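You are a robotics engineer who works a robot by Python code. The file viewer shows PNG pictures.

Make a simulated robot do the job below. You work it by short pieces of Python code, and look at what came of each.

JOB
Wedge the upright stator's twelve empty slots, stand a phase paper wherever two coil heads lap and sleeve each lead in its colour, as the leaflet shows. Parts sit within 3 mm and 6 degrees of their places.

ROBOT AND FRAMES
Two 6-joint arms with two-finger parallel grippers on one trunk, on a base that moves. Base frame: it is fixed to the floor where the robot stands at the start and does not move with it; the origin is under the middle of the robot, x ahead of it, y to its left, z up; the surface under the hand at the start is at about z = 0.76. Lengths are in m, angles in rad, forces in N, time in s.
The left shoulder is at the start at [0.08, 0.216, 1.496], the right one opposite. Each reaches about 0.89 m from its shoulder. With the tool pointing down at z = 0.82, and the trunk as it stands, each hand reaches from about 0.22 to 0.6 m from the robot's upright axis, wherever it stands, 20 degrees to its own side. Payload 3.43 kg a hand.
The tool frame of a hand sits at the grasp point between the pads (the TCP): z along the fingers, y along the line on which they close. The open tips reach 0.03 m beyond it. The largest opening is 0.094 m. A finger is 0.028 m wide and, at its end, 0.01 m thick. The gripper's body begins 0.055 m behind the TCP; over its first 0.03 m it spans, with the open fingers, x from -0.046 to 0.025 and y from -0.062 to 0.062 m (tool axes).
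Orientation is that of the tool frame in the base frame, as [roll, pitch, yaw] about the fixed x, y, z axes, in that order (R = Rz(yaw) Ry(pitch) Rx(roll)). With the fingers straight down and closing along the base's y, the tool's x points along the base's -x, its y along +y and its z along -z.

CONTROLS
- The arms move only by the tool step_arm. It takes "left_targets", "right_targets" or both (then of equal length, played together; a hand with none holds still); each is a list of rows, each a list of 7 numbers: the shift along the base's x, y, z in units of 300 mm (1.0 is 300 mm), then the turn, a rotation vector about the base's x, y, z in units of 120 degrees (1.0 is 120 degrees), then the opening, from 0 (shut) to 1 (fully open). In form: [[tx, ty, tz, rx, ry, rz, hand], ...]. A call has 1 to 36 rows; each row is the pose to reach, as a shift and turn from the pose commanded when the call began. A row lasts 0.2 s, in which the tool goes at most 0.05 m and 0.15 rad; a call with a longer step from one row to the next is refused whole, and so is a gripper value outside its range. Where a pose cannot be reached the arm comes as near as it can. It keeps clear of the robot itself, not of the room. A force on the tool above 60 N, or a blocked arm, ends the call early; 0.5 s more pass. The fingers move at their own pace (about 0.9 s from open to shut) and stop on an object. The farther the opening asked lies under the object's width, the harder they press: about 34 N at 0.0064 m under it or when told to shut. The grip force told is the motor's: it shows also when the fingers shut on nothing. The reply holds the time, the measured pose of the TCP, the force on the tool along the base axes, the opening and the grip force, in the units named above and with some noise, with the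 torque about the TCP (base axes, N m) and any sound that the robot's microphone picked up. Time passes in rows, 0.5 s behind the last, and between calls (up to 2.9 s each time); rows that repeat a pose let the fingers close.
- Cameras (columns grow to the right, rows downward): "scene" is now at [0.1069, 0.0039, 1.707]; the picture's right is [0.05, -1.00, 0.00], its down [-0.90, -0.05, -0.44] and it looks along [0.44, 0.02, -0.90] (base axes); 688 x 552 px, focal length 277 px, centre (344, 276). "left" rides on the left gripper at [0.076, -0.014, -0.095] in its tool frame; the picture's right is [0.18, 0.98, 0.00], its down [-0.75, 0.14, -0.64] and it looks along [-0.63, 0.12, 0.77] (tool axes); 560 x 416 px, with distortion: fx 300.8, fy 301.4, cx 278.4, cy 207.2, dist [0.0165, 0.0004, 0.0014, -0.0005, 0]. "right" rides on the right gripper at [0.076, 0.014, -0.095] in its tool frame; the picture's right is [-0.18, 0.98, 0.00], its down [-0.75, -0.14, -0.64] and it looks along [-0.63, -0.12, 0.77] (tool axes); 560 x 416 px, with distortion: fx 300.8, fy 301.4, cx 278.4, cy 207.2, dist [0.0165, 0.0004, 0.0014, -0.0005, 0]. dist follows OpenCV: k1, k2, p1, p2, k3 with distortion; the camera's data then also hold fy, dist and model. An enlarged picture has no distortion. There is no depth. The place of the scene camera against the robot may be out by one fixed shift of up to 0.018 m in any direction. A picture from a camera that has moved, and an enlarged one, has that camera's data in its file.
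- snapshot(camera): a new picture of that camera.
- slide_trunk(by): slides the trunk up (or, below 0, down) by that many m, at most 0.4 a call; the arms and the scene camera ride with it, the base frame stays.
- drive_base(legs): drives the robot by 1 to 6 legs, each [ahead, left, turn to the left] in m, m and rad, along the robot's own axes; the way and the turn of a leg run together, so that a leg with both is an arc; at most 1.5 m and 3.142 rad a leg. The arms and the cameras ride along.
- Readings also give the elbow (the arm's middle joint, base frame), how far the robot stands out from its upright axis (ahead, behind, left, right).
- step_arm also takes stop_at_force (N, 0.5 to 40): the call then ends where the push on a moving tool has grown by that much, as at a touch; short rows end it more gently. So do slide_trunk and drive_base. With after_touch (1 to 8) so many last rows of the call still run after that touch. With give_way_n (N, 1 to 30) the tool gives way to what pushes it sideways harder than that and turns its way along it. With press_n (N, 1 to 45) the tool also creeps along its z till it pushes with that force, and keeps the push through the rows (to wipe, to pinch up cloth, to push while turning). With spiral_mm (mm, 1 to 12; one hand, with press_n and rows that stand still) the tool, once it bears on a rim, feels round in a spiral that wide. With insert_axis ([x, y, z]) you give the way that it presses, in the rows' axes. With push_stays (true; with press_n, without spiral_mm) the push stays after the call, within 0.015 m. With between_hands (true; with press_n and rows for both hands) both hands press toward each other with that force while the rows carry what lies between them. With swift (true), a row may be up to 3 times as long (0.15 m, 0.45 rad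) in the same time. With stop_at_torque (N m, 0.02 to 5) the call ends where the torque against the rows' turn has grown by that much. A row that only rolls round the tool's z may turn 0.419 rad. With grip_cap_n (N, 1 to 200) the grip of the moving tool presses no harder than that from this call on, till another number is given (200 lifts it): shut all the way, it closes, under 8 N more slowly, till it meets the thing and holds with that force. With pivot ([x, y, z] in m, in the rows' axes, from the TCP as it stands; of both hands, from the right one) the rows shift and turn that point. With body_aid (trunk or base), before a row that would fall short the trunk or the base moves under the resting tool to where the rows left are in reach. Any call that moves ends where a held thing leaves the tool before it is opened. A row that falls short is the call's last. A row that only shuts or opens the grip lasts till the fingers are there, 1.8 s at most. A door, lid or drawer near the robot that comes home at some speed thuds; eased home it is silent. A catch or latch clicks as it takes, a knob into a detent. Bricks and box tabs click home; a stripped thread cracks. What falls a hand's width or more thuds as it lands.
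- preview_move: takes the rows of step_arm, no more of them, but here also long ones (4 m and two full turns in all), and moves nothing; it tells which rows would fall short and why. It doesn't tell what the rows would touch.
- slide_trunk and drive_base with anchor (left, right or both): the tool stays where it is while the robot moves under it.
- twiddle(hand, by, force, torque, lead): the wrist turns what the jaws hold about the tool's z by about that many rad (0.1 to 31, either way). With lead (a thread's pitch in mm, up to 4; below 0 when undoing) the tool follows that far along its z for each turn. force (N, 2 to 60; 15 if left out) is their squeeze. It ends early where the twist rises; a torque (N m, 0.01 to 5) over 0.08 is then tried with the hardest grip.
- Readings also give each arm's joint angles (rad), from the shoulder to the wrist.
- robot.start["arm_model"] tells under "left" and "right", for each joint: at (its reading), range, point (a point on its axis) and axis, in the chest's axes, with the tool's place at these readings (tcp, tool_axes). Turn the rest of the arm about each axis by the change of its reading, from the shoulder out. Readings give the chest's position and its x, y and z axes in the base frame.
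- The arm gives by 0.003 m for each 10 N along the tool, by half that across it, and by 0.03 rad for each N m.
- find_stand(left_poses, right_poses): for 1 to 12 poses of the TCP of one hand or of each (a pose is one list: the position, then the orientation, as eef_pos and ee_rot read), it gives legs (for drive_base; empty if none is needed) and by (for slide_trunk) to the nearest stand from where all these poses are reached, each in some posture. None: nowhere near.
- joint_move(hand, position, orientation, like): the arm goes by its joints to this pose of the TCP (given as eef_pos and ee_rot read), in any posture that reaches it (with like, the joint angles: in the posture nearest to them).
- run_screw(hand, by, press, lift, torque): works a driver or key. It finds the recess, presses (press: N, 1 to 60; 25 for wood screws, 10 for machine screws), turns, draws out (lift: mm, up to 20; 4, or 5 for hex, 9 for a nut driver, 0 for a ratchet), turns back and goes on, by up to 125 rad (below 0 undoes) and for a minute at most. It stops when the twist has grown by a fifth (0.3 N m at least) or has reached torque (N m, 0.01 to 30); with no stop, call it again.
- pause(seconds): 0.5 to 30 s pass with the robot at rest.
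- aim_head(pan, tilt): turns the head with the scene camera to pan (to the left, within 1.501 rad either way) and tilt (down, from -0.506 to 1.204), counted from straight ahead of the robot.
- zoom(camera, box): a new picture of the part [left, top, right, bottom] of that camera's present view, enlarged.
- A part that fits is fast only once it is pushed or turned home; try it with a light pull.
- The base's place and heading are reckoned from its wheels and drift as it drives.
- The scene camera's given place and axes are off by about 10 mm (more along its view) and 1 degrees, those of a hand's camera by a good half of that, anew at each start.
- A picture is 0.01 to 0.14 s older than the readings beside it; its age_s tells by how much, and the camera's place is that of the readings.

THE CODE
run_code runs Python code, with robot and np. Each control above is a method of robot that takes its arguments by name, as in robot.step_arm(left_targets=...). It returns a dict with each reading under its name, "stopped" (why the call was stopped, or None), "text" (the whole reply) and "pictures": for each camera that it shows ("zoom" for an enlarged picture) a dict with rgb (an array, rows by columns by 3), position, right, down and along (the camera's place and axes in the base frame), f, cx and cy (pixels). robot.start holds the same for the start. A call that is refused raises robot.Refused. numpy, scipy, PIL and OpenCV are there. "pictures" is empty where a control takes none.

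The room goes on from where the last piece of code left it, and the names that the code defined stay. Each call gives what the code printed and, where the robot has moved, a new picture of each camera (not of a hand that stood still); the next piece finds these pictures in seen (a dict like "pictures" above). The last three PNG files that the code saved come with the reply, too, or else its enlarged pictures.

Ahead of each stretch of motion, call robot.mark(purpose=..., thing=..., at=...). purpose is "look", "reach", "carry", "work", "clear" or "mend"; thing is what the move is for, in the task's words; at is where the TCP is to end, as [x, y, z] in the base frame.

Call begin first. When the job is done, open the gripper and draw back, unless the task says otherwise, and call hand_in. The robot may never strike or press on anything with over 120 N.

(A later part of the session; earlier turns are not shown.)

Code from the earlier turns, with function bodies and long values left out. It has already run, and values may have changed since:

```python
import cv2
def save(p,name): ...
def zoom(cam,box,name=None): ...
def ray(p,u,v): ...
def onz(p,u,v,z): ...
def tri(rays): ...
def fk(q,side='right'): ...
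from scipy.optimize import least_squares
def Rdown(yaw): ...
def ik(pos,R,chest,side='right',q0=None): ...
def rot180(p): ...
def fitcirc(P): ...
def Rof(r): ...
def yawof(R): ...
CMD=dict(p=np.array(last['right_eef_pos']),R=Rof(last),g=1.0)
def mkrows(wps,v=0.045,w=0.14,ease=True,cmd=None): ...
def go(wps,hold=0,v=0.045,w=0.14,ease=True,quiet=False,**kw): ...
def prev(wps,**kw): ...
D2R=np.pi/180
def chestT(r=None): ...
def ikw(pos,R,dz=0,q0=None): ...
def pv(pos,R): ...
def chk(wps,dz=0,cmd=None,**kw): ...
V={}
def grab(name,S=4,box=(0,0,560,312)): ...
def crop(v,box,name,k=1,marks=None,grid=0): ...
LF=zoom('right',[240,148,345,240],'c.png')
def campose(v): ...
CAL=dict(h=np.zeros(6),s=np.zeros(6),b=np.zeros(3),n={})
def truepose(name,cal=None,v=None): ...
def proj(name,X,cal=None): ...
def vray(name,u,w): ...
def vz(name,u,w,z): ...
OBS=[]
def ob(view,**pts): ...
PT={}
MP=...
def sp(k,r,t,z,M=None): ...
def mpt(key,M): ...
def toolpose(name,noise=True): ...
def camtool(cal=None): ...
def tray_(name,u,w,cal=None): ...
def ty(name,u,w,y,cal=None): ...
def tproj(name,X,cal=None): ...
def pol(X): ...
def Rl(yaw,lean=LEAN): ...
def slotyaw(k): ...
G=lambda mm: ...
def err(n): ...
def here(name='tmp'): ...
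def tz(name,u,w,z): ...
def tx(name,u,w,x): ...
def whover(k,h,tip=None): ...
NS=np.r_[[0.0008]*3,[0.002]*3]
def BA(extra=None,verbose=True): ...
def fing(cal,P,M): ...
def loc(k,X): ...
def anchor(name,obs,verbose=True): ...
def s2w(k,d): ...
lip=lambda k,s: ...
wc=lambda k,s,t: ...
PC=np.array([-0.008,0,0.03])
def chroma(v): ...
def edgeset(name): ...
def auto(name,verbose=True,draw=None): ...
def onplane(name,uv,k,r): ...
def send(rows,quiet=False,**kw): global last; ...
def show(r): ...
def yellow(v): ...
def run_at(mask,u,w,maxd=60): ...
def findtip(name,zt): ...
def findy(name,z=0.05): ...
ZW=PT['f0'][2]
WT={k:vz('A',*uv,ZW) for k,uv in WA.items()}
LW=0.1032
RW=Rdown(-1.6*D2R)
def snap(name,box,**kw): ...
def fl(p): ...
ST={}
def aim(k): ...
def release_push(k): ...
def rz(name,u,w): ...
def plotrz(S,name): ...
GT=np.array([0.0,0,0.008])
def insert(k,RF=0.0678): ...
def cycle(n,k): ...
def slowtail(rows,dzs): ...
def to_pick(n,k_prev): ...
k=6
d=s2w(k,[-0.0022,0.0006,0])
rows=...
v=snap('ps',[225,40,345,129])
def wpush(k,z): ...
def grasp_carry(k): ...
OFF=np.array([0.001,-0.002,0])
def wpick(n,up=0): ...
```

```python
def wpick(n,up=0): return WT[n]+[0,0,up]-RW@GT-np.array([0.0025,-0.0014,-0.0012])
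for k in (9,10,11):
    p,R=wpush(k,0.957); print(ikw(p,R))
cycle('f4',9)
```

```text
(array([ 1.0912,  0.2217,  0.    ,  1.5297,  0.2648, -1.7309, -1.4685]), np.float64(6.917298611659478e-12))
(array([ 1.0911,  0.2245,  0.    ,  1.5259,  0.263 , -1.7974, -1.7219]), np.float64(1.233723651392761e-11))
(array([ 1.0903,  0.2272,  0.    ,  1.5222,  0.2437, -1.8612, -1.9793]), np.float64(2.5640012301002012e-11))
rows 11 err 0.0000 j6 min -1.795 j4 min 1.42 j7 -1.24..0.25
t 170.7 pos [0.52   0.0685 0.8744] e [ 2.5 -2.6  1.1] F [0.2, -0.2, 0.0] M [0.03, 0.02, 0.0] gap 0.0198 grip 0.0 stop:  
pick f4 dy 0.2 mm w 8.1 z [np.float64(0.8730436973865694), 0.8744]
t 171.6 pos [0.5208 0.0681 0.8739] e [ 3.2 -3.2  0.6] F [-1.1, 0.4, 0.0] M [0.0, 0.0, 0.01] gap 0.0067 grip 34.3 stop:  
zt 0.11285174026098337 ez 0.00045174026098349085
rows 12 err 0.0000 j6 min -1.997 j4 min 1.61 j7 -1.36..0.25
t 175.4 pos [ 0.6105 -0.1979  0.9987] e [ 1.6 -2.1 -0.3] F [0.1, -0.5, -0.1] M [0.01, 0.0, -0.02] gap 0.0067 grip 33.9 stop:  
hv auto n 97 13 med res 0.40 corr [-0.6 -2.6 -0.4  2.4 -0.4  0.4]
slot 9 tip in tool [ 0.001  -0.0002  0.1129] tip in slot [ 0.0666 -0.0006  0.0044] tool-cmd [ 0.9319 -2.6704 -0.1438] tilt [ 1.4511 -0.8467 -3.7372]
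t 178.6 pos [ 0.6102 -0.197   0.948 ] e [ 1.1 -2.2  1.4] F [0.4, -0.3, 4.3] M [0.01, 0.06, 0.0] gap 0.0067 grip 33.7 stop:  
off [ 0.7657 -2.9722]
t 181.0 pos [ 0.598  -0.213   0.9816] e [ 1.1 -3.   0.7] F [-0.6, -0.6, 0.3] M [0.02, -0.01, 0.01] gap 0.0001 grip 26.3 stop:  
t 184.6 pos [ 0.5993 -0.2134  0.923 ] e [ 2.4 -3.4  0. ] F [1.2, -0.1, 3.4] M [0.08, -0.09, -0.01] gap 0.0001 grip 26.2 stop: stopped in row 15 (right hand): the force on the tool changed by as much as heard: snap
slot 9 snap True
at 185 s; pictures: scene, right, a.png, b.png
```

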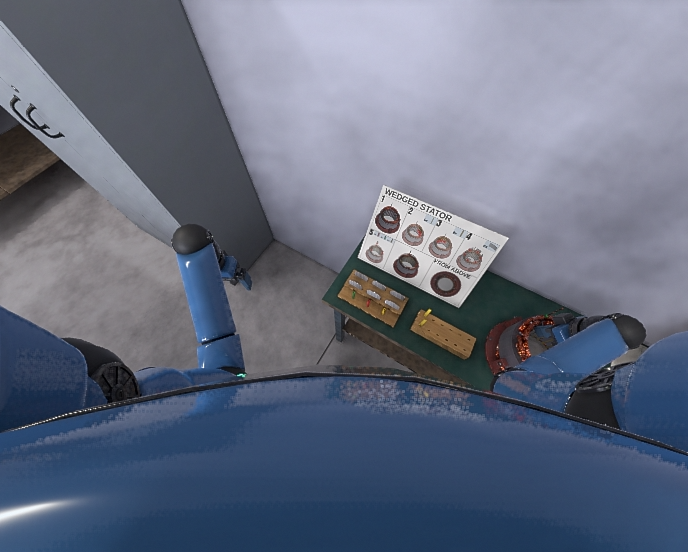

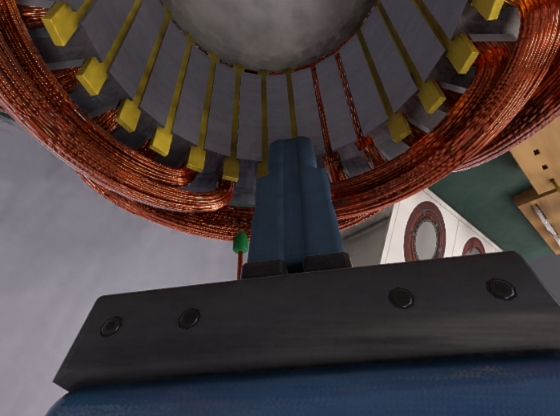

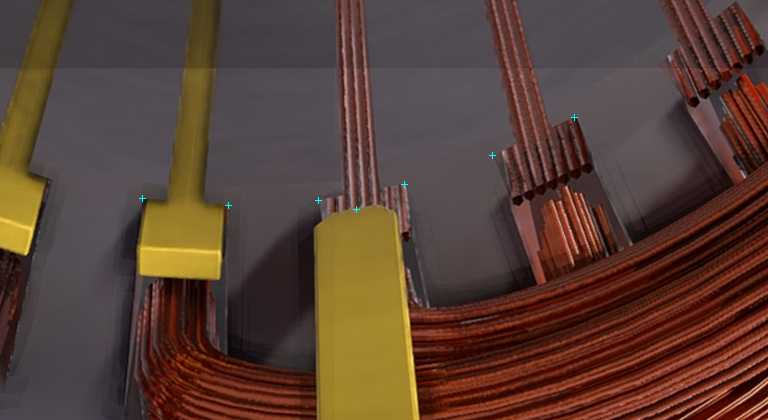

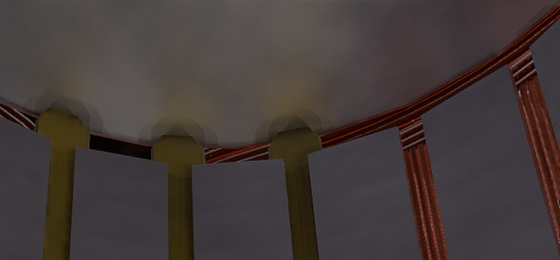

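```python
def wpick(n,up=0): return WT[n]+[0,0,up]-RW@GT-np.array([0.0025,-0.0018,-0.0003])
def cycle2(n,k,extra=None):
    to_pick(n,k-1)
    if extra: extra()
    L=grasp_carry(k)
    assert 0.001<L[2]<0.011 and abs(L[1])<0.005 and abs(L[0]-0.0678)<0.0045 and abs(ST['T'][0]-0.0012)<0.004
    assert insert(k)
    ok=release_push(k); print('slot',k,'snap',ok); assert ok
cycle2('n5',10,lambda: grab('T1',S=4,box=(290,0,560,208)))
crop(V['T1'],(0,0,1080,832),'c.png',grid=100)
```

```text
rows 13 err 0.0000 j6 min -1.798 j4 min 1.42 j7 -1.49..0.39
t 187.7 pos [0.4812 0.1028 0.8742] e [ 2.9 -1.9  1.8] F [0.5, -0.7, 0.4] M [-0.03, -0.01, -0.01] gap 0.0197 grip 0.1 stop:  
pick n5 dy -0.9 mm w 8.1 z [np.float64(0.8735784047444953), 0.8742]
t 188.6 pos [0.4806 0.1011 0.8719] e [ 2.3 -2.7 -0.5] F [0.2, -0.7, 0.0] M [0.0, 0.0, 0.0] gap 0.0073 grip 34.0 stop:  
zt 0.11229664271362531 ez 0.0007966427136253396
rows 14 err 0.0000 j6 min -1.997 j4 min 1.67 j7 -1.62..0.39
t 192.7 pos [ 0.5948 -0.1908  0.998 ] e [ 1.1 -4.3 -0.1] F [-0.4, 0.1, -0.2] M [-0.01, 0.03, 0.01] gap 0.0072 grip 34.4 stop:  
hv auto n 101 14 med res 0.45 corr [-0.1 -0.1  1.2  2.3  0.8  2.2]
slot 10 tip in tool [-0.0005  0.0001  0.1123] tip in slot [0.0672 0.0001 0.0027] tool-cmd [ 1.096  -3.6522 -1.4965] tilt [ 3.9013  4.9944 -0.4339]
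t 195.7 pos [ 0.5939 -0.1868  0.9478] e [-0.1 -0.1 -0.2] F [-1.4, 0.8, 2.8] M [0.03, 0.07, 0.01] gap 0.0072 grip 33.6 stop:  
off [ 0.072  -3.1864]
t 198.2 pos [ 0.5885 -0.2051  0.9817] e [ 2.4 -1.8 -1.1] F [-0.1, -0.8, 0.4] M [0.03, 0.0, -0.03] gap 0.0001 grip 26.3 stop:  
t 201.7 pos [ 0.5881 -0.2076  0.9226] e [ 2.  -4.3  0. ] F [1.2, -0.9, 2.7] M [0.03, -0.04, -0.03] gap 0.0001 grip 26.2 stop: stopped in row 15 (right hand): the force on the tool changed by as much as heard: snap
slot 10 snap True
at 202 s; pictures: scene, right, a.png, b.png, c.png
```

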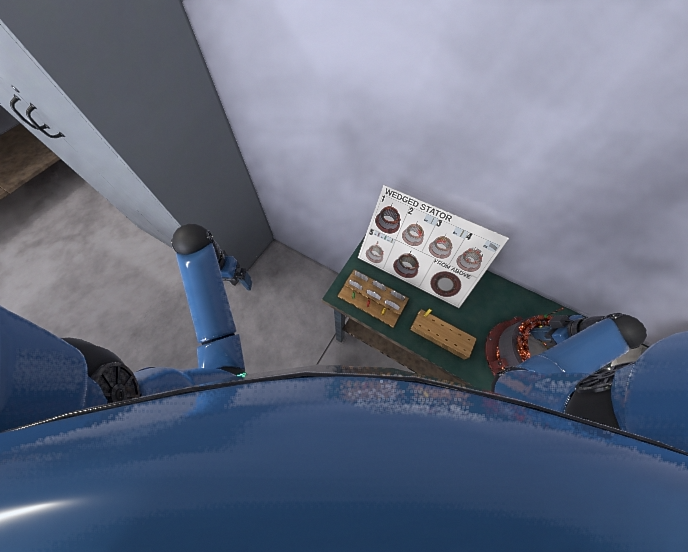

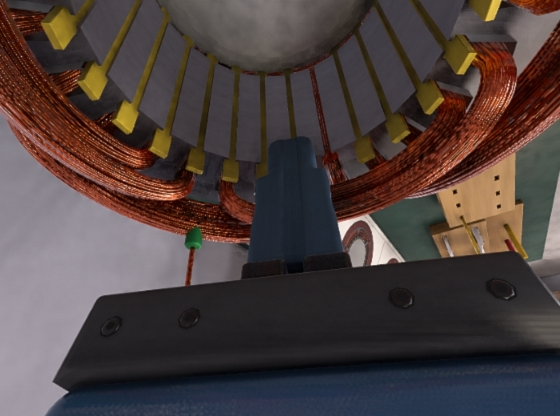

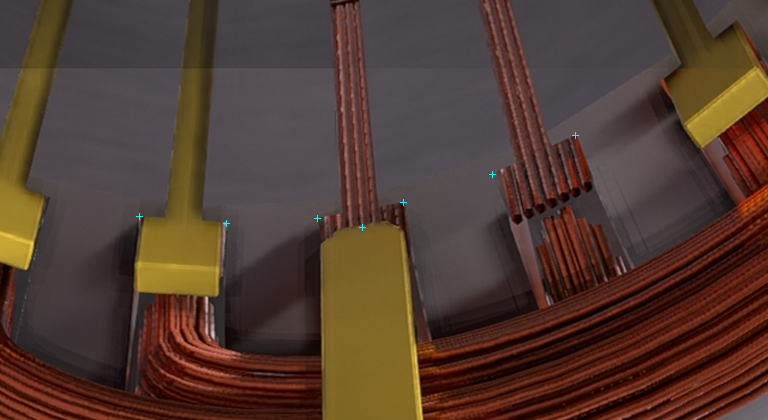

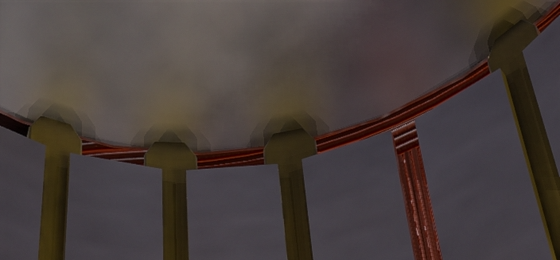

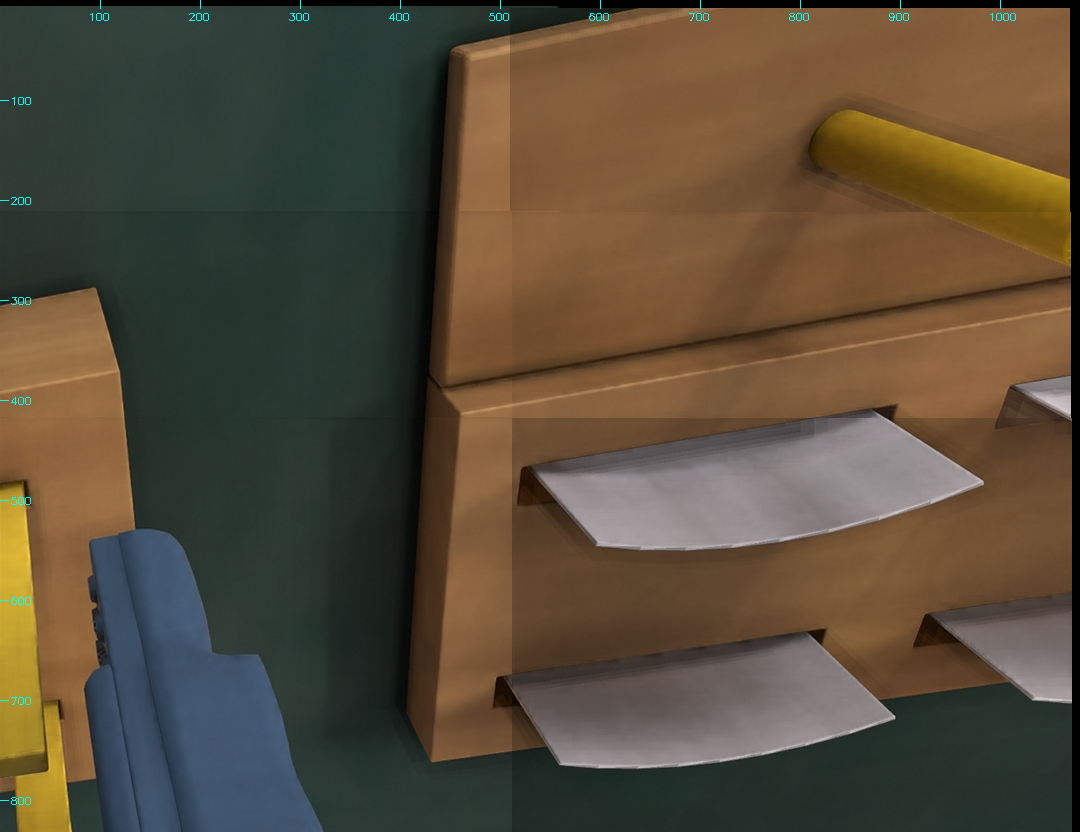

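```python
cycle2('f5',11,lambda: grab('T2',S=4,box=(290,0,560,208)))
crop(V['T2'],(0,0,1080,832),'c.png',grid=100)
```

```text
rows 13 err 0.0000 j6 min -1.793 j4 min 1.42 j7 -1.74..0.35
t 204.7 pos [0.5189 0.1018 0.8739] e [ 0.5 -1.8  1.5] F [-0.7, -0.5, 0.1] M [-0.03, 0.01, -0.03] gap 0.0199 grip 0.1 stop:  
pick f5 dy -1.1 mm w 7.9 z [np.float64(0.8734544680024008), 0.8739]
t 205.5 pos [0.5184 0.1003 0.8736] e [ 0.  -2.2  1.2] F [-1.1, 0.2, 0.2] M [0.0, -0.02, 0.01] gap 0.0066 grip 33.9 stop:  
zt 0.11272199713292734 ez 0.001221997132927366
rows 15 err 0.0000 j6 min -1.997 j4 min 1.63 j7 -1.89..0.34
t 210.0 pos [ 0.577  -0.184   0.9985] e [ 0.3 -2.5  0.4] F [-1.0, 0.1, 0.0] M [-0.01, -0.03, -0.04] gap 0.0066 grip 33.9 stop:  
hv auto n 101 14 med res 0.44 corr [ 0.  -1.2  0.2  0.7  0.5  2.9]
slot 11 tip in tool [-0.0019 -0.0002  0.1127] tip in slot [0.0684 0.0002 0.0045] tool-cmd [ 0.7457 -3.685   0.6898] tilt [2.6501 3.7518 2.7187]
t 213.1 pos [ 0.5777 -0.1843  0.9488] e [ 1.  -1.5  3. ] F [-1.0, -1.6, 4.2] M [-0.28, 0.08, 0.0] gap 0.0066 grip 33.6 stop:  
off [ 0.5342 -3.4903]
t 215.2 pos [ 0.5746 -0.2016  0.9814] e [ 1.  -2.1  1.2] F [-0.4, 1.3, 0.2] M [0.0, 0.04, 0.02] gap 0.0 grip 26.3 stop:  
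t 218.8 pos [ 0.5748 -0.2006  0.9233] e [ 1.2 -1.1  0. ] F [0.4, -1.3, 1.9] M [0.04, 0.02, -0.02] gap 0.0 grip 26.5 stop: stopped in row 15 (right hand): the force on the tool changed by as much as heard: snap
slot 11 snap True
at 219 s; pictures: scene, right, a.png, b.png, c.png
```

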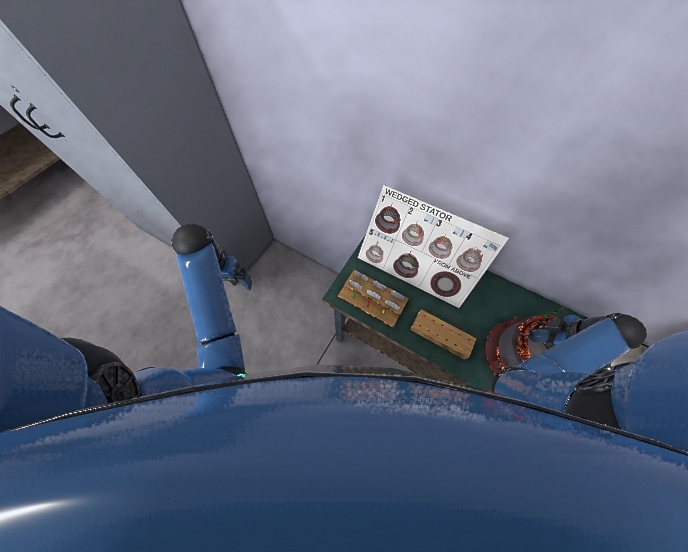

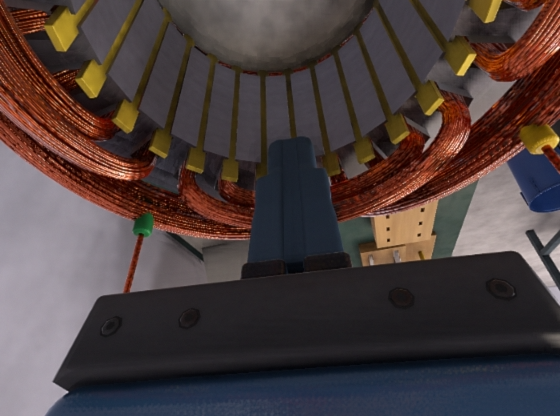

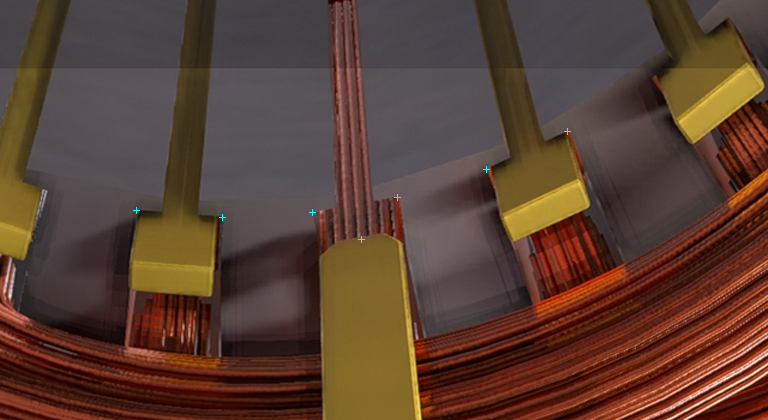

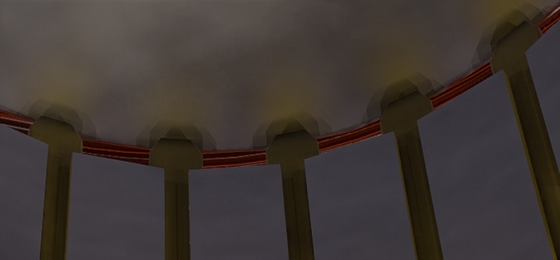

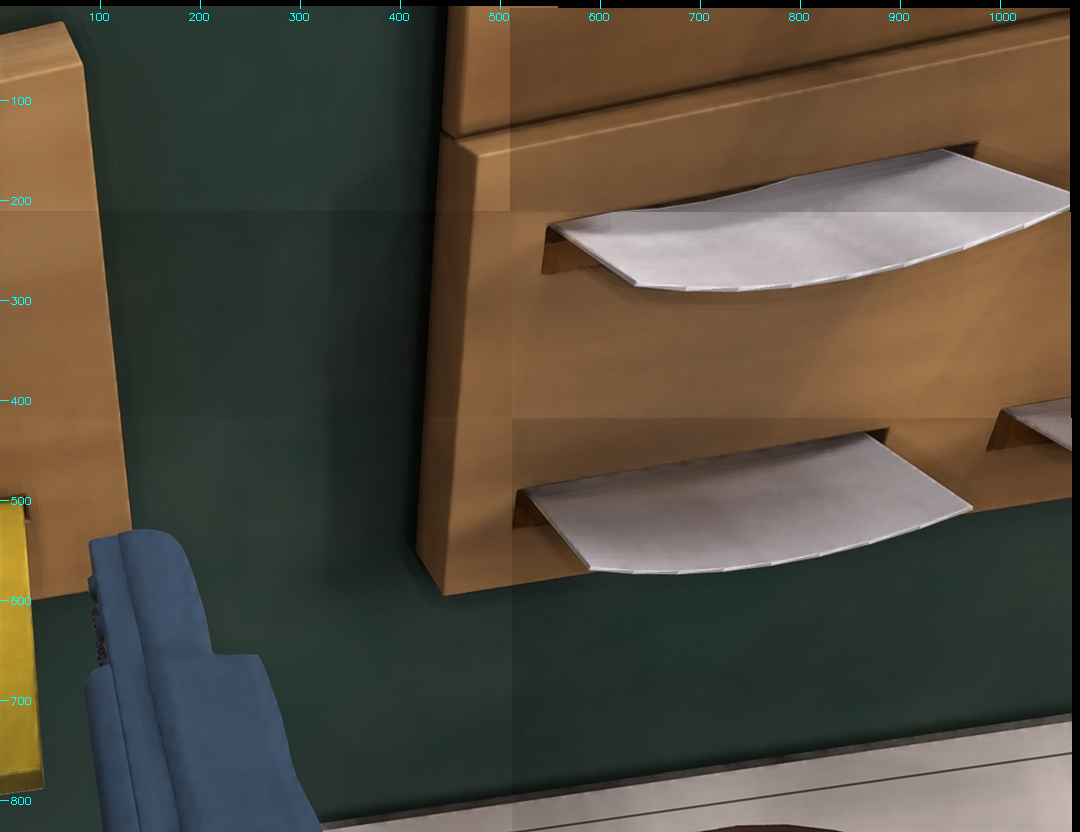

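```python
crop(V['A'],(1440,0,2240,400),'a.png',k=2,grid=20)
crop(V['T1'],(480,380,1020,800),'b.png',k=2,grid=20)
crop(V['T2'],(480,120,1080,620),'c.png',k=2,grid=20)
```

```text
at 219 s; pictures: a.png, b.png, c.png
```

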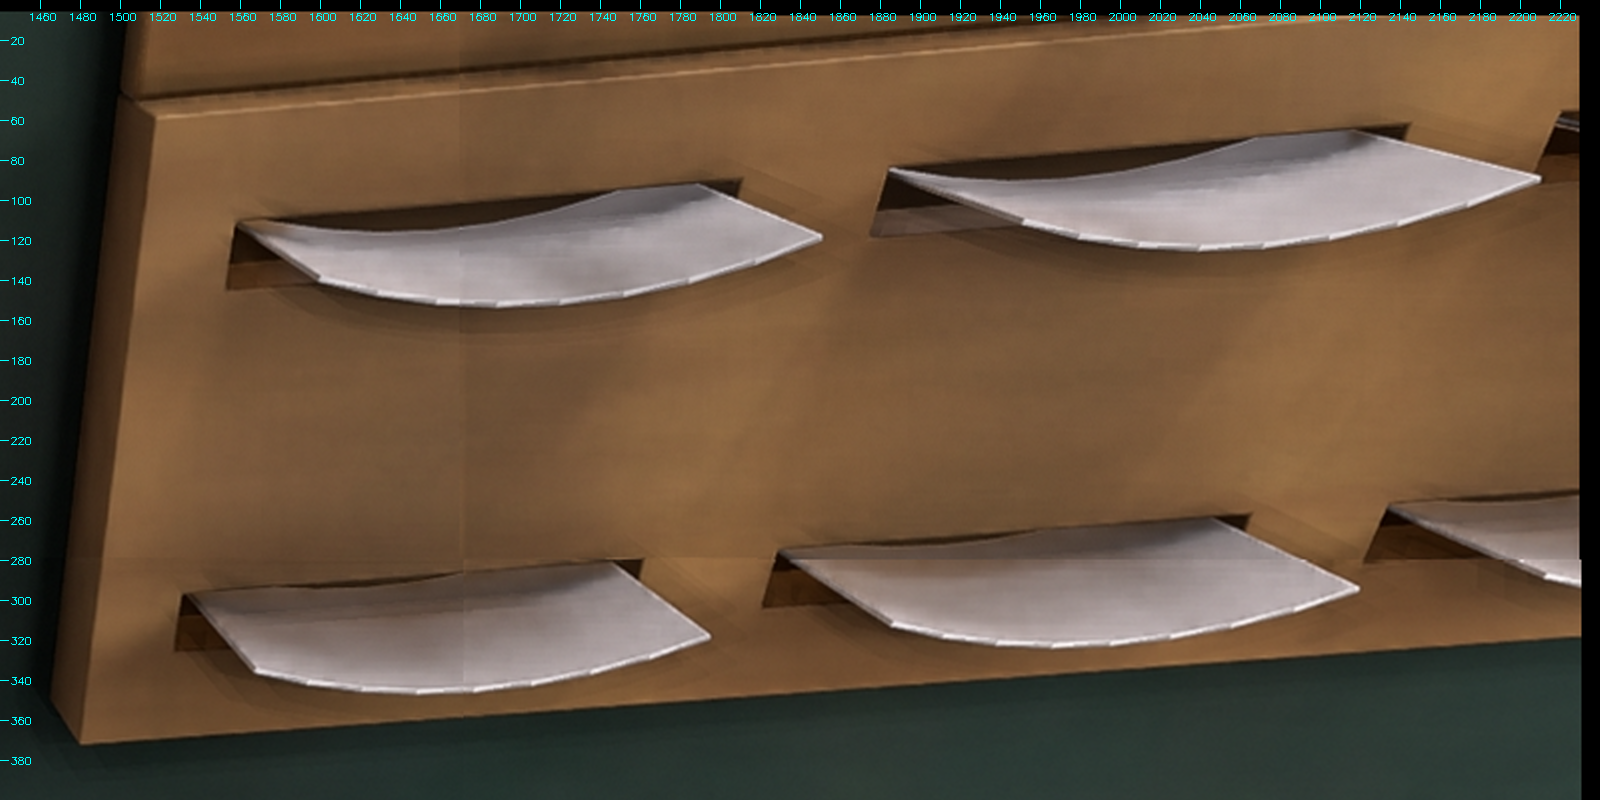

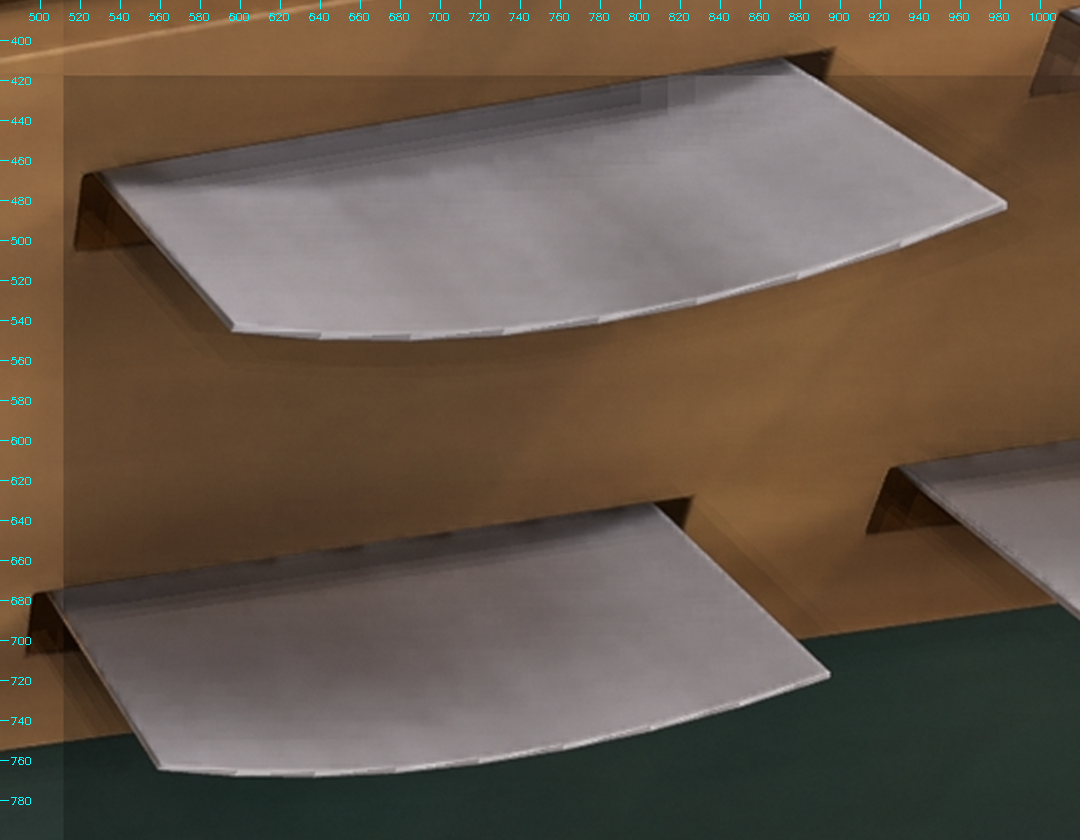

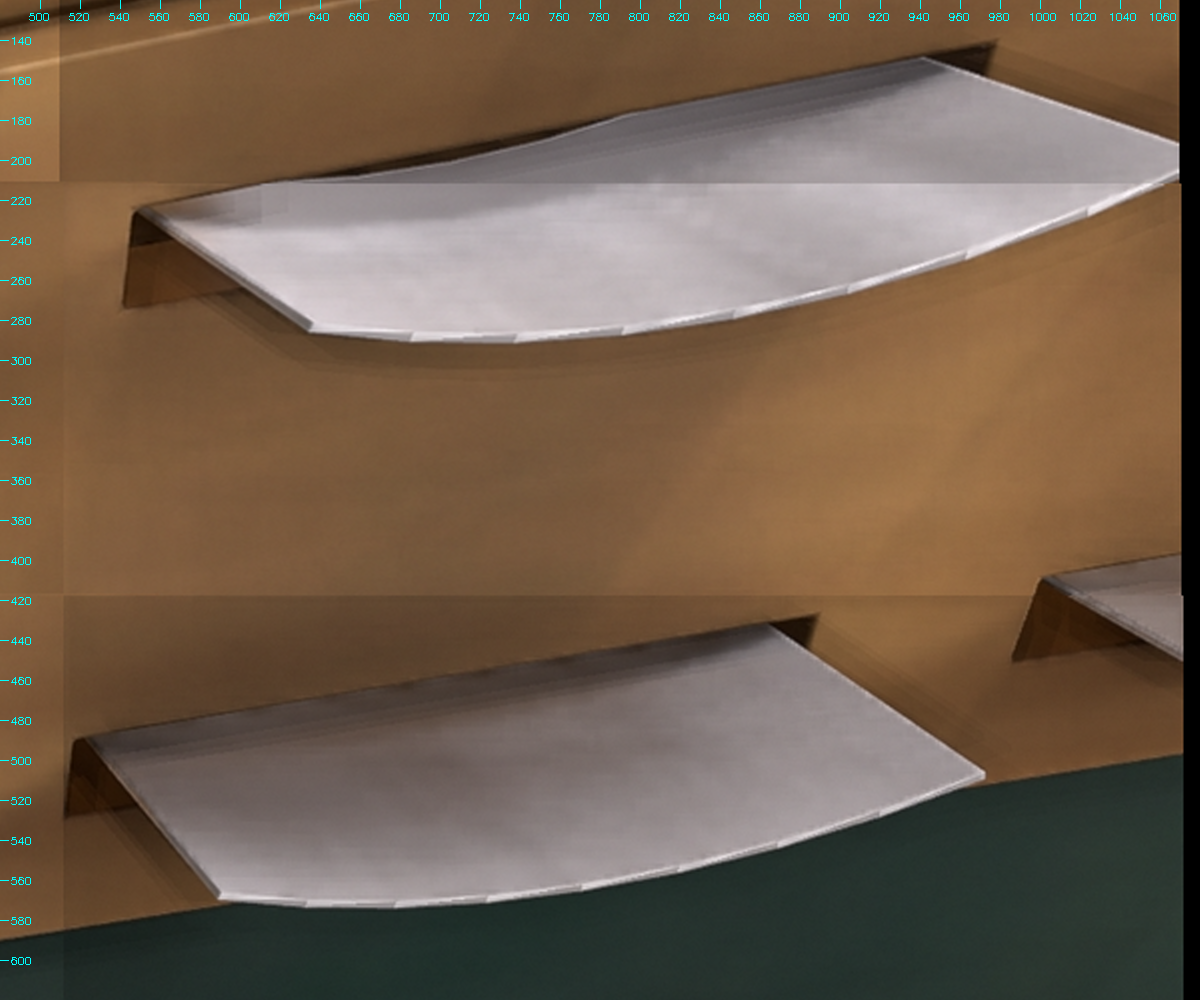

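```python
ob('A',pn0a=(1599.5,139),pn0b=(1851,118),pn0m=(1719,151),pf0a=(1567.5,335),pf0b=(1795,317.5),pf0m=(1675.5,345),tnr=(1518,58),tfr=(1480.5,371),bnl=(1289,5),bfl=(1284,317))
ob('T1',pn0a=(596.5,543.5),pn0b=(983.5,482),pn0m=(778,540.5),pf0a=(560,763.5),pf0b=(895,717),pf0m=(719,762),tnr=(462,413),tfr=(433,761))
ob('T2',pn0a=(635,283),pn0m=(846,278),pf0a=(590,567.5),pf0b=(972.5,507),pf0m=(770,564.5),tnr=(478,155),tfr=(444,595))
OBS[:]=[o for o in OBS if o[1] not in('bnl','bfl')]
h0=CAL['h'].copy(); MP0=dict(MP); CAL0={k:(dict(v) if isinstance(v,dict) else v.copy()) for k,v in CAL.items()}; PT0=dict(PT)
names=['pn0a','pn0b','pn0m','pf0a','pf0b','pf0m','tnr','tfr']; oo=[o for o in OBS if o[1] in names]
def f(x):
    CAL['n']['T1']=x[:6];CAL['n']['T2']=x[6:12]; P={n:x[12+3*i:15+3*i] for i,n in enumerate(names)}
    return np.r_[np.concatenate([(proj(o[0],P[o[1]])[0]-o[2])/0.8 for o in oo]),x[:6]/NS,x[6:12]/NS]
x0=np.r_[np.zeros(12),np.concatenate([tri([vray(o[0],*o[2]) for o in oo if o[1]==n])[0] for n in names])]
s=least_squares(f,x0,x_scale=0.001); f(s.x); print(s.cost,s.x[:12]*1000)
for i,n in enumerate(names): PT[n]=s.x[12+3*i:15+3*i]; print(n,PT[n])
ZP=np.mean([PT[n][2] for n in names[:6]]); ZTR=PT['tnr'][2]
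for n,uv in dict(pn1a=(1951,110.5),pn1b=(2210,88.5),pn1m=(2070,123.5),pf1a=(1885.5,312),pf1b=(2119,293.5),pf1m=(1994,321.5),pf2a=(2212,288)).items(): PT[n]=vz('A',*uv,ZP); print(n,PT[n])
print('slot',[vz('A',*uv,ZTR) for uv in [(1557,111),(1552.5,144.5),(1811,88.5)]])
print('bottom mid?',[vz('A',1672,113,z) for z in (0.755,0.76,0.765,0.77)], [vz('A',1560,112,z) for z in (0.755,0.76,0.765,0.77)])
print('sleeve base',[vz('T1',838,138,z) for z in (0.76,0.765)])
# leaflet from above: rectify with the four bolts
b=np.array([(100,214),(268,43),(459,190),(289,376)],np.float32)
big=cv2.warpPerspective(LF['rgb'],cv2.getPerspectiveTransform(b,np.array([(600,1160),(40,600),(600,40),(1160,600)],np.float32)),(1200,1200),flags=cv2.INTER_CUBIC)
big=np.clip((big/255.)**0.6*255,0,255).astype(np.uint8)
for a in range(0,360,15):
    t=(a-90)*D2R; cv2.line(big,(int(600+500*np.cos(t)),int(600-500*np.sin(t))),(int(600+530*np.cos(t)),int(600-530*np.sin(t))),(0,255,255),1); cv2.putText(big,str(a),(int(585+550*np.cos(t)),int(605-550*np.sin(t))),0,0.5,(0,255,255))
save(big,'a.png')
```

```text
1.8919441028234574 [ 0.3391  0.3847  0.1638  0.0608 -0.459   0.5155 -0.2287  0.2152 -0.1543  0.0464  0.1762  0.2402]
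pn0a [0.5049 0.19   0.8003]
pn0b [0.5061 0.2437 0.8007]
pn0m [0.5099 0.2166 0.8007]
pf0a [0.5466 0.1887 0.801 ]
pf0b [0.5477 0.2422 0.8011]
pf0m [0.5513 0.215  0.8015]
tnr [0.4918 0.1775 0.7743]
tfr [0.5631 0.1755 0.7749]
pn1a [0.5067 0.2646 0.8009]
pn1b [0.5079 0.3182 0.8009]
pn1m [0.5118 0.2912 0.8009]
pf1a [0.5486 0.2635 0.8009]
pf1b [0.5497 0.317  0.8009]
pf1m [0.5534 0.29   0.8009]
pf2a [0.5505 0.3382 0.8009]
slot [array([0.5035, 0.1878, 0.7743]), array([0.5105, 0.1877, 0.7743]), array([0.5047, 0.2461, 0.7743])]
bottom mid? [array([0.5105, 0.2222, 0.755 ]), array([0.5095, 0.2203, 0.76  ]), array([0.5085, 0.2184, 0.765 ]), array([0.5075, 0.2165, 0.77  ])] [array([0.5075, 0.1944, 0.755 ]), array([0.5065, 0.1929, 0.76  ]), array([0.5056, 0.1914, 0.765 ]), array([0.5046, 0.1899, 0.77  ])]
sleeve base [array([0.4664, 0.2359, 0.76  ]), array([0.4649, 0.233 , 0.765 ])]
at 219 s; pictures: a.png
```

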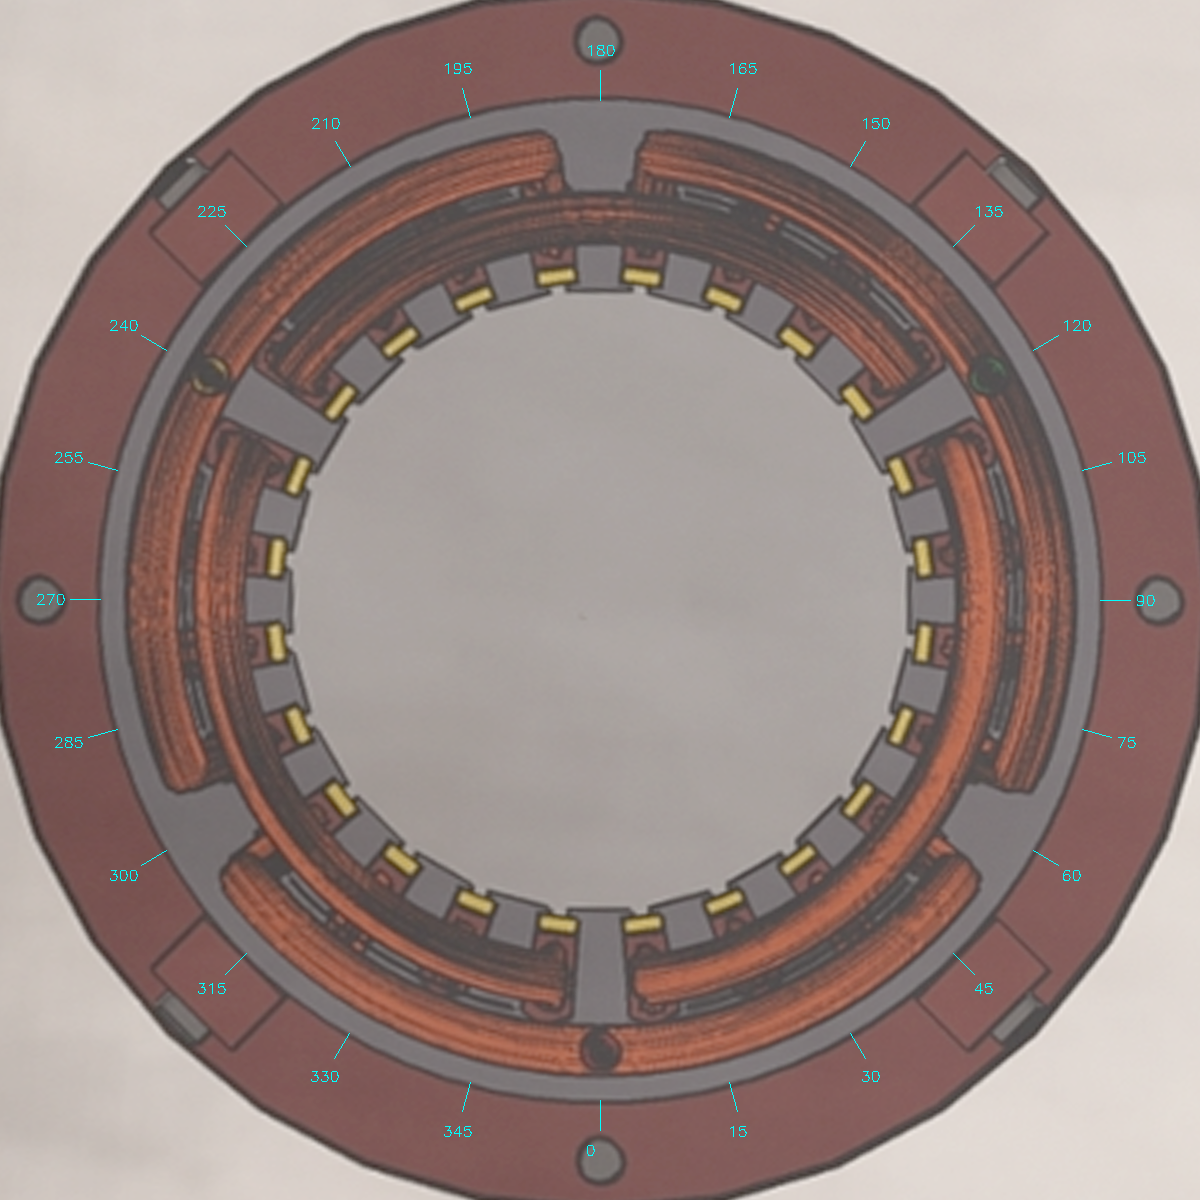

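```python
print('closed tip',tz('M',465,597,0.03),tz('M',528,590,0.03))
PP={}
for n in ('pn0','pf0','pn1','pf1'):
    a,b,m=PT[n+'a'],PT[n+'b'],PT[n+'m']; c=(a+b)/2; t=(b-a)/np.linalg.norm(b-a); nn=np.array([t[1],-t[0],0]); PP[n]=np.r_[(c+nn*0.00425)[:2],ZP]; print(n,PP[n],np.degrees(np.arctan2(nn[1],nn[0])),(m-c)@nn,np.linalg.norm(b-a))
PP['pn2']=2*PP['pn1']-PP['pn0']; PP['pf2']=2*PP['pf1']-PP['pf0']; print(PP['pn2'],PP['pf2'])
PH0=-1.3*D2R; RB=Rdown(PH0+np.pi/2); RA=Rdown(PH0-np.pi/2)
OFFP=np.array([0.002,-0.0015,0.0])
ZG=0.0235   # paper's top edge in the tool frame when gripped
def ppick(n,up=0): return PP[n]+[0,0,ZG+up]-OFFP
for n in PP: print(n,ikw(ppick(n),RB,dz=-0.035))
t=ppick('pn0',0.05); y0=slotyaw(11); p=CMD['p']
wp=[(p+[0,0,0.042],Rl(y0,12*D2R),G(4)),(np.array([0.565,-0.13,0.975]),Rdown(y0+0.03),G(16)),(t+[0.003,-0.06,0.025],RB,G(16)),(t,RB,G(16))]
chk(wp); r=prev(wp)
if 'short' not in r['text']:
    robot.mark(purpose='reach',thing='phase paper',at=fl(ppick('pn0')))
    go(wp); r=robot.slide_trunk(by=-0.035); last=r; CMD['p']=CMD['p']+[0,0,-0.035]; show(r); print(r['chest position'])
    v=grab('P1',S=5,box=(190,60,400,230)); err('P1')
    crop(v,(0,0,1050,850),'a.png',grid=50,marks=[proj('P1',PT[n])[0] for n in ('pn0a','pn0b','pn0m','tnr','pf0a','pf0b','pn1a')])
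```

```text
closed tip [ 0.0143 -0.0027  0.03  ] [0.0139 0.0031 0.03  ]
pn0 [0.5098 0.2168 0.8009] -1.2358348989313896 0.004359089143059411 0.05367788622133805
pf0 [0.5514 0.2154 0.8009] -1.2752528409792934 0.0041886508058297965 0.05353594427964534
pn1 [0.5115 0.2913 0.8009] -1.2579070177344738 0.004508949074475013 0.0536466354000897
pf1 [0.5534 0.2902 0.8009] -1.1100509809128354 0.004283792515592607 0.05349563088195405
[0.5133 0.3659 0.8009] [0.5554 0.365  0.8009]
pn0 (array([-0.1586,  0.0612,  0.    ,  1.3622,  0.0004, -1.4235, -0.9213]), np.float64(8.289477665476142e-09))
pf0 (array([-0.0949,  0.1621,  0.    ,  1.2359,  0.0004, -1.3982, -0.985 ]), np.float64(1.0169826355868833e-08))
pn1 (array([-0.3013,  0.2115,  0.    ,  1.1698,  0.0004, -1.3814, -0.7786]), np.float64(1.556810154139264e-08))
pf1 (array([-0.2343,  0.3137,  0.    ,  1.0238,  0.0004, -1.3376, -0.8456]), np.float64(3.7607941395009715e-13))
pn2 (array([-0.412 ,  0.4125,  0.    ,  0.8708,  0.0005, -1.2834, -0.6679]), np.float64(3.20327619185471e-11))
pf2 (array([-0.3461,  0.5427,  0.    ,  0.6505,  0.0005, -1.1932, -0.7339]), np.float64(2.0911984741672793e-13))
rows 12 err 0.0000 j6 min -1.790 j4 min 1.42 j7 -2.00..-0.92
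12 every row is in reach
t 221.7 pos [0.5107 0.2182 0.8744] e [ 2.9 -0.1  0. ] F [-0.5, 0.6, -0.1] M [-0.01, -0.04, -0.01] gap 0.0158 grip 0.1 stop:  
t 222.8 pos [0.5102 0.2178 0.841 ] e [ 2.4 -0.5  1.6] F [-0.3, 0.6, 0.5] M [0.0, 0.01, 0.0] gap 0.0158 grip 0.1 stop:  
[0.0413, 0.1587, 1.4731]
P1 pose [0.5109 0.2193 0.8391] err mm [ 3.098   1.011  -0.3053] mrad [ 5.7961  0.6728 -0.082 ]
at 223 s; pictures: scene, right, left, a.png
```

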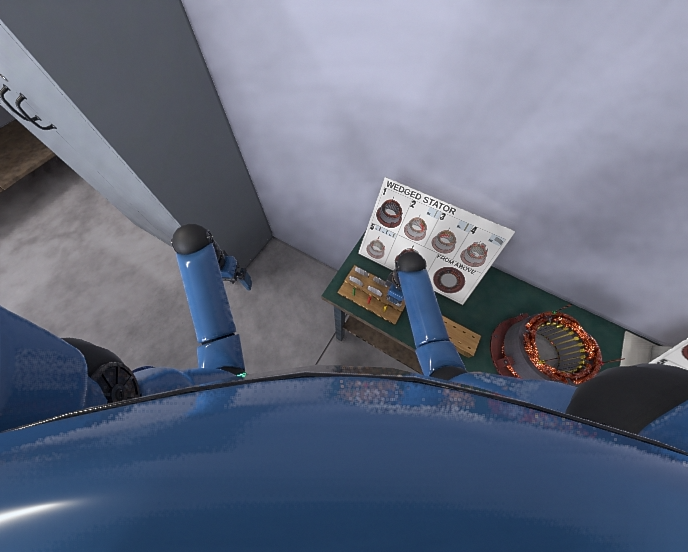

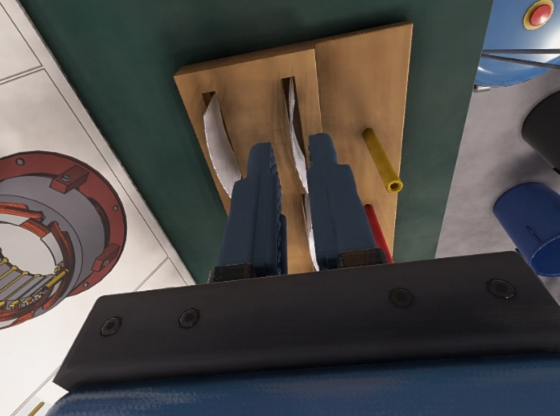

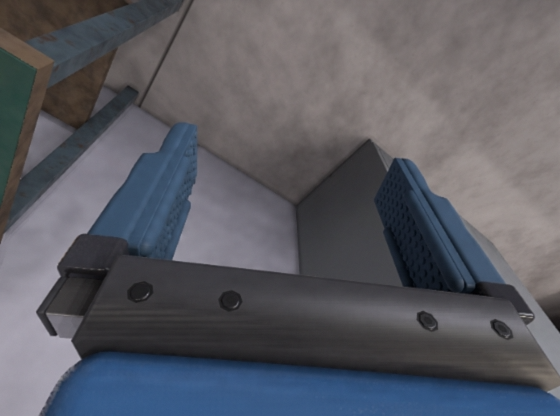

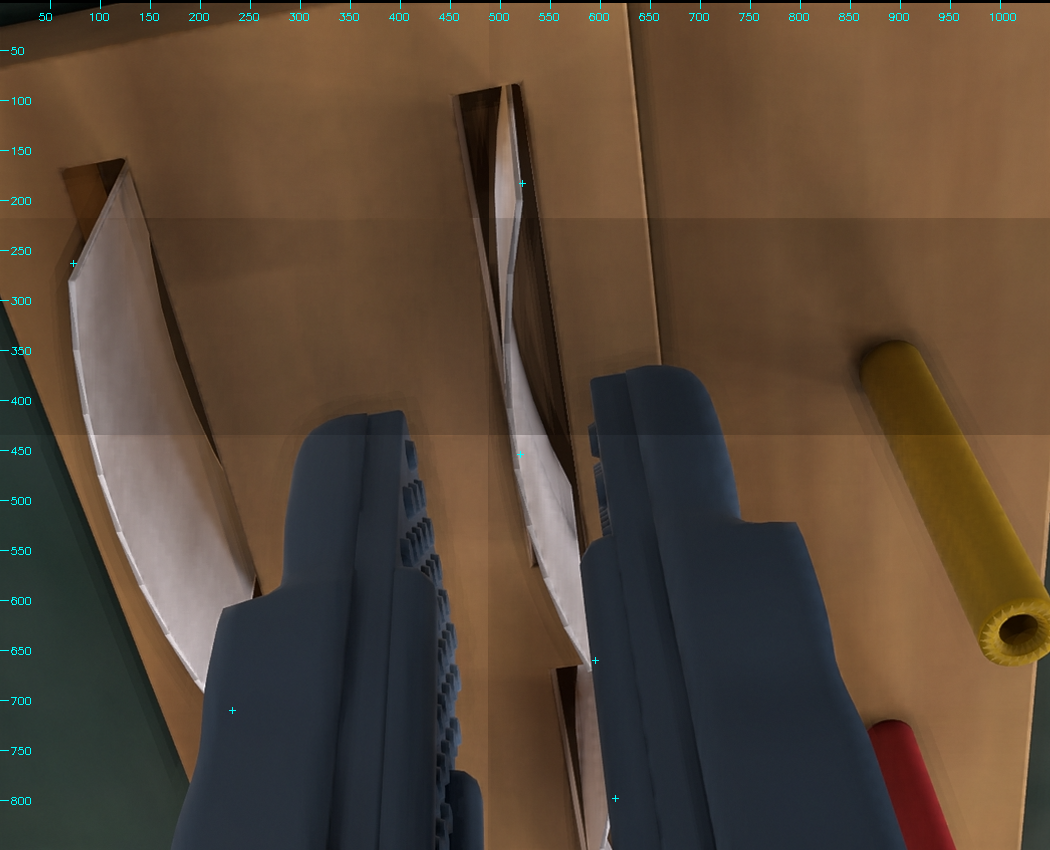

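```python
anchor('P1',[(PT['pn0a'],(518.5,198)),(PT['pn0m'],(517,469)),(PT['pn0b'],(590,671)),(PT['pf0a'],(70,281)),(np.array([0.5105,0.1877,0.7743]),(452,95)),(np.array([0.5035,0.1878,0.7743]),(522,82))])
p,R=toolpose('P1'); print(p,R.T@(PP['pn0']-p),R.T@(PT['pn0a']-p),R.T@(PT['pn0b']-p))
print('sleeve top',tri([vray('P1',1018,630),vray('T1',1110,235)]),[vz('P1',1018,630,z) for z in (0.81,0.815,0.82)],[vz('P1',893,368,z) for z in (0.76,0.765)])
d=PP['pn0']+[-0.0003,0,ZG]-p; print(d)
go([(CMD['p']+[d[0],d[1],-0.006],RB,G(14)),(CMD['p']+d,RB,G(12))],v=0.006,ease=False)
v=grab('P2',S=6,box=(244,70,337,210)); err('P2')
crop(v,(0,0,558,840),'a.png',grid=50,marks=[proj('P2',PT[n])[0] for n in ('pn0a','pn0b','pn0m')])
```

```text
P1 corr [-0.583  -1.2444 -0.5559 -0.1136  0.6088  0.0056] res [2.  1.2 2.2 1.3 0.4 2. ]
[0.5103 0.2181 0.8385] [0.0015 0.0004 0.0376] [0.0283 0.0046 0.0381] [-0.0253  0.0047  0.038 ]
sleeve top (array([0.4653, 0.2333, 0.8191]), [np.float64(0.0006084809102618676), np.float64(0.0006084809102619449)]) [array([0.4627, 0.2398, 0.81  ]), array([0.4642, 0.2358, 0.815 ]), array([0.4657, 0.2318, 0.82  ])] [array([0.4641, 0.2353, 0.76  ]), array([0.4651, 0.2325, 0.765 ])]
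[-0.0008 -0.0013 -0.0141]
t 223.6 pos [0.5094 0.2177 0.8241] e [ 2.5  0.7 -1.1] F [-0.3, 0.4, 0.2] M [0.02, -0.02, -0.02] gap 0.0121 grip 0.0 stop:  
P2 pose [0.5091 0.2191 0.8251] err mm [ 2.146   2.1119 -0.1233] mrad [ 3.0696  3.8156 -0.5237]
at 224 s; pictures: scene, right, a.png
```

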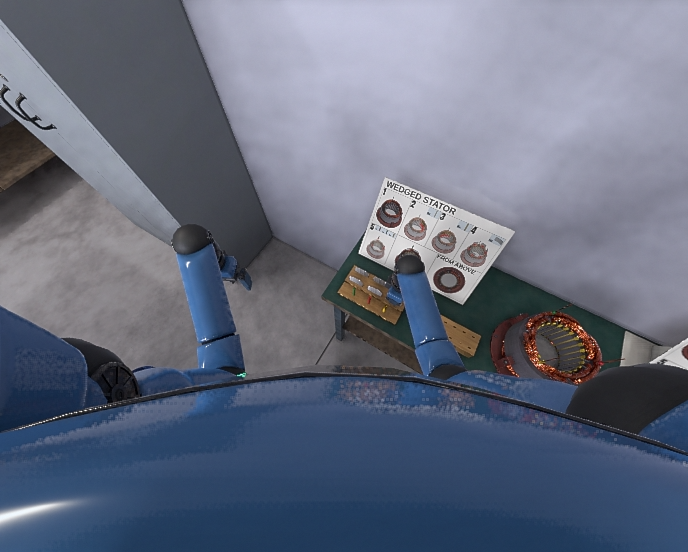

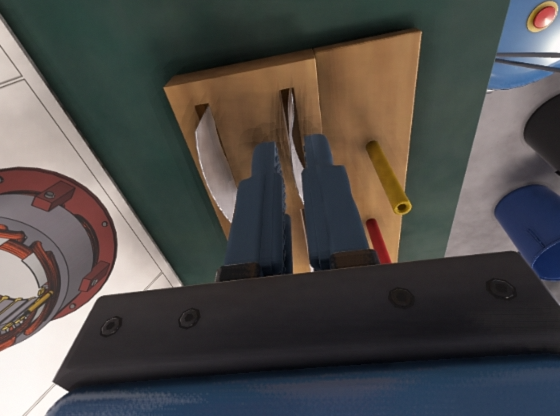

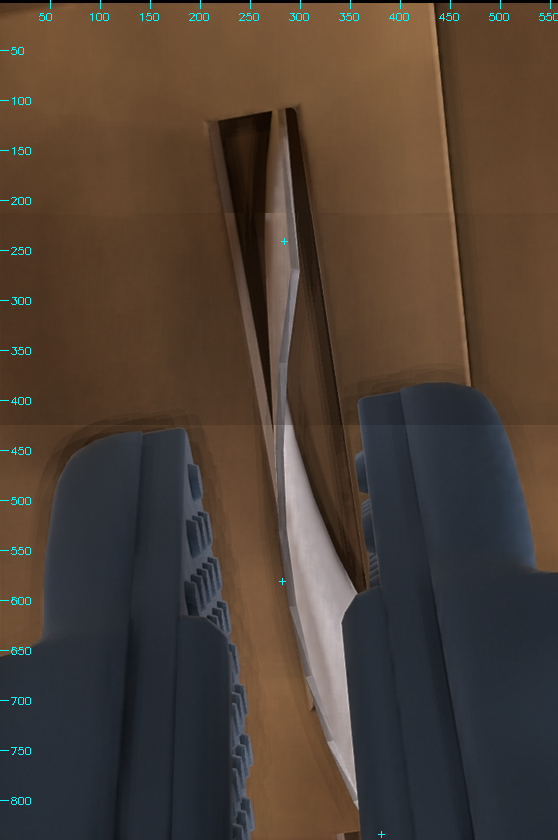

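```python
anchor('P2',[(PT['pn0a'],(295,270)),(PT['pn0m'],(293,606)),(np.array([0.5105,0.1877,0.7743]),(205,121)),(np.array([0.5035,0.1878,0.7743]),(297,105))])
p,R=toolpose('P2'); c=R.T@(PP['pn0']-p); print(p,c,R.T@(PT['pn0a']-p))
pc=CMD['p']+RB@[c[0],c[1]+0.0005,0]
row=list((pc-CMD['p'])/0.3)+[0,0,0]
r=send([row+[G(9)],row+[0],row+[0]])
robot.mark(purpose='carry',thing='phase paper',at=fl(sp(5.5,0.0872,0,0.945)))
go([(CMD['p']+[0,0,0.018],RB,0),(CMD['p']+[0,-0.004,0.055],RB,0)],v=0.025)
v=grab('P3',S=6,box=(244,40,337,210)); err('P3')
crop(v,(0,0,558,1020),'a.png',grid=50)
```

```text
P2 corr [ 0.5071 -1.5314 -1.5487  1.9188  1.1814 -0.7057] res [0.7 0.6 3.8 0.9]
[0.5096 0.2176 0.8236] [ 0.0009 -0.0003  0.0227] [0.0278 0.0039 0.0232]
t 224.8 pos [0.5087 0.2163 0.8245] e [ 2.   0.2 -0.7] F [-0.6, 0.3, 0.8] M [0.01, 0.03, 0.02] gap 0.0012 grip 34.1 stop:  
t 226.1 pos [0.509  0.2116 0.8802] e [ 2.3 -0.5 -0. ] F [0.1, 0.1, 0.2] M [-0.01, 0.02, -0.02] gap 0.0013 grip 33.8 stop:  
P3 pose [0.5096 0.212  0.8796] err mm [ 2.8737 -0.0746 -0.6746] mrad [ 2.1562  2.6966 -1.8483]
at 226 s; pictures: scene, right, a.png
```

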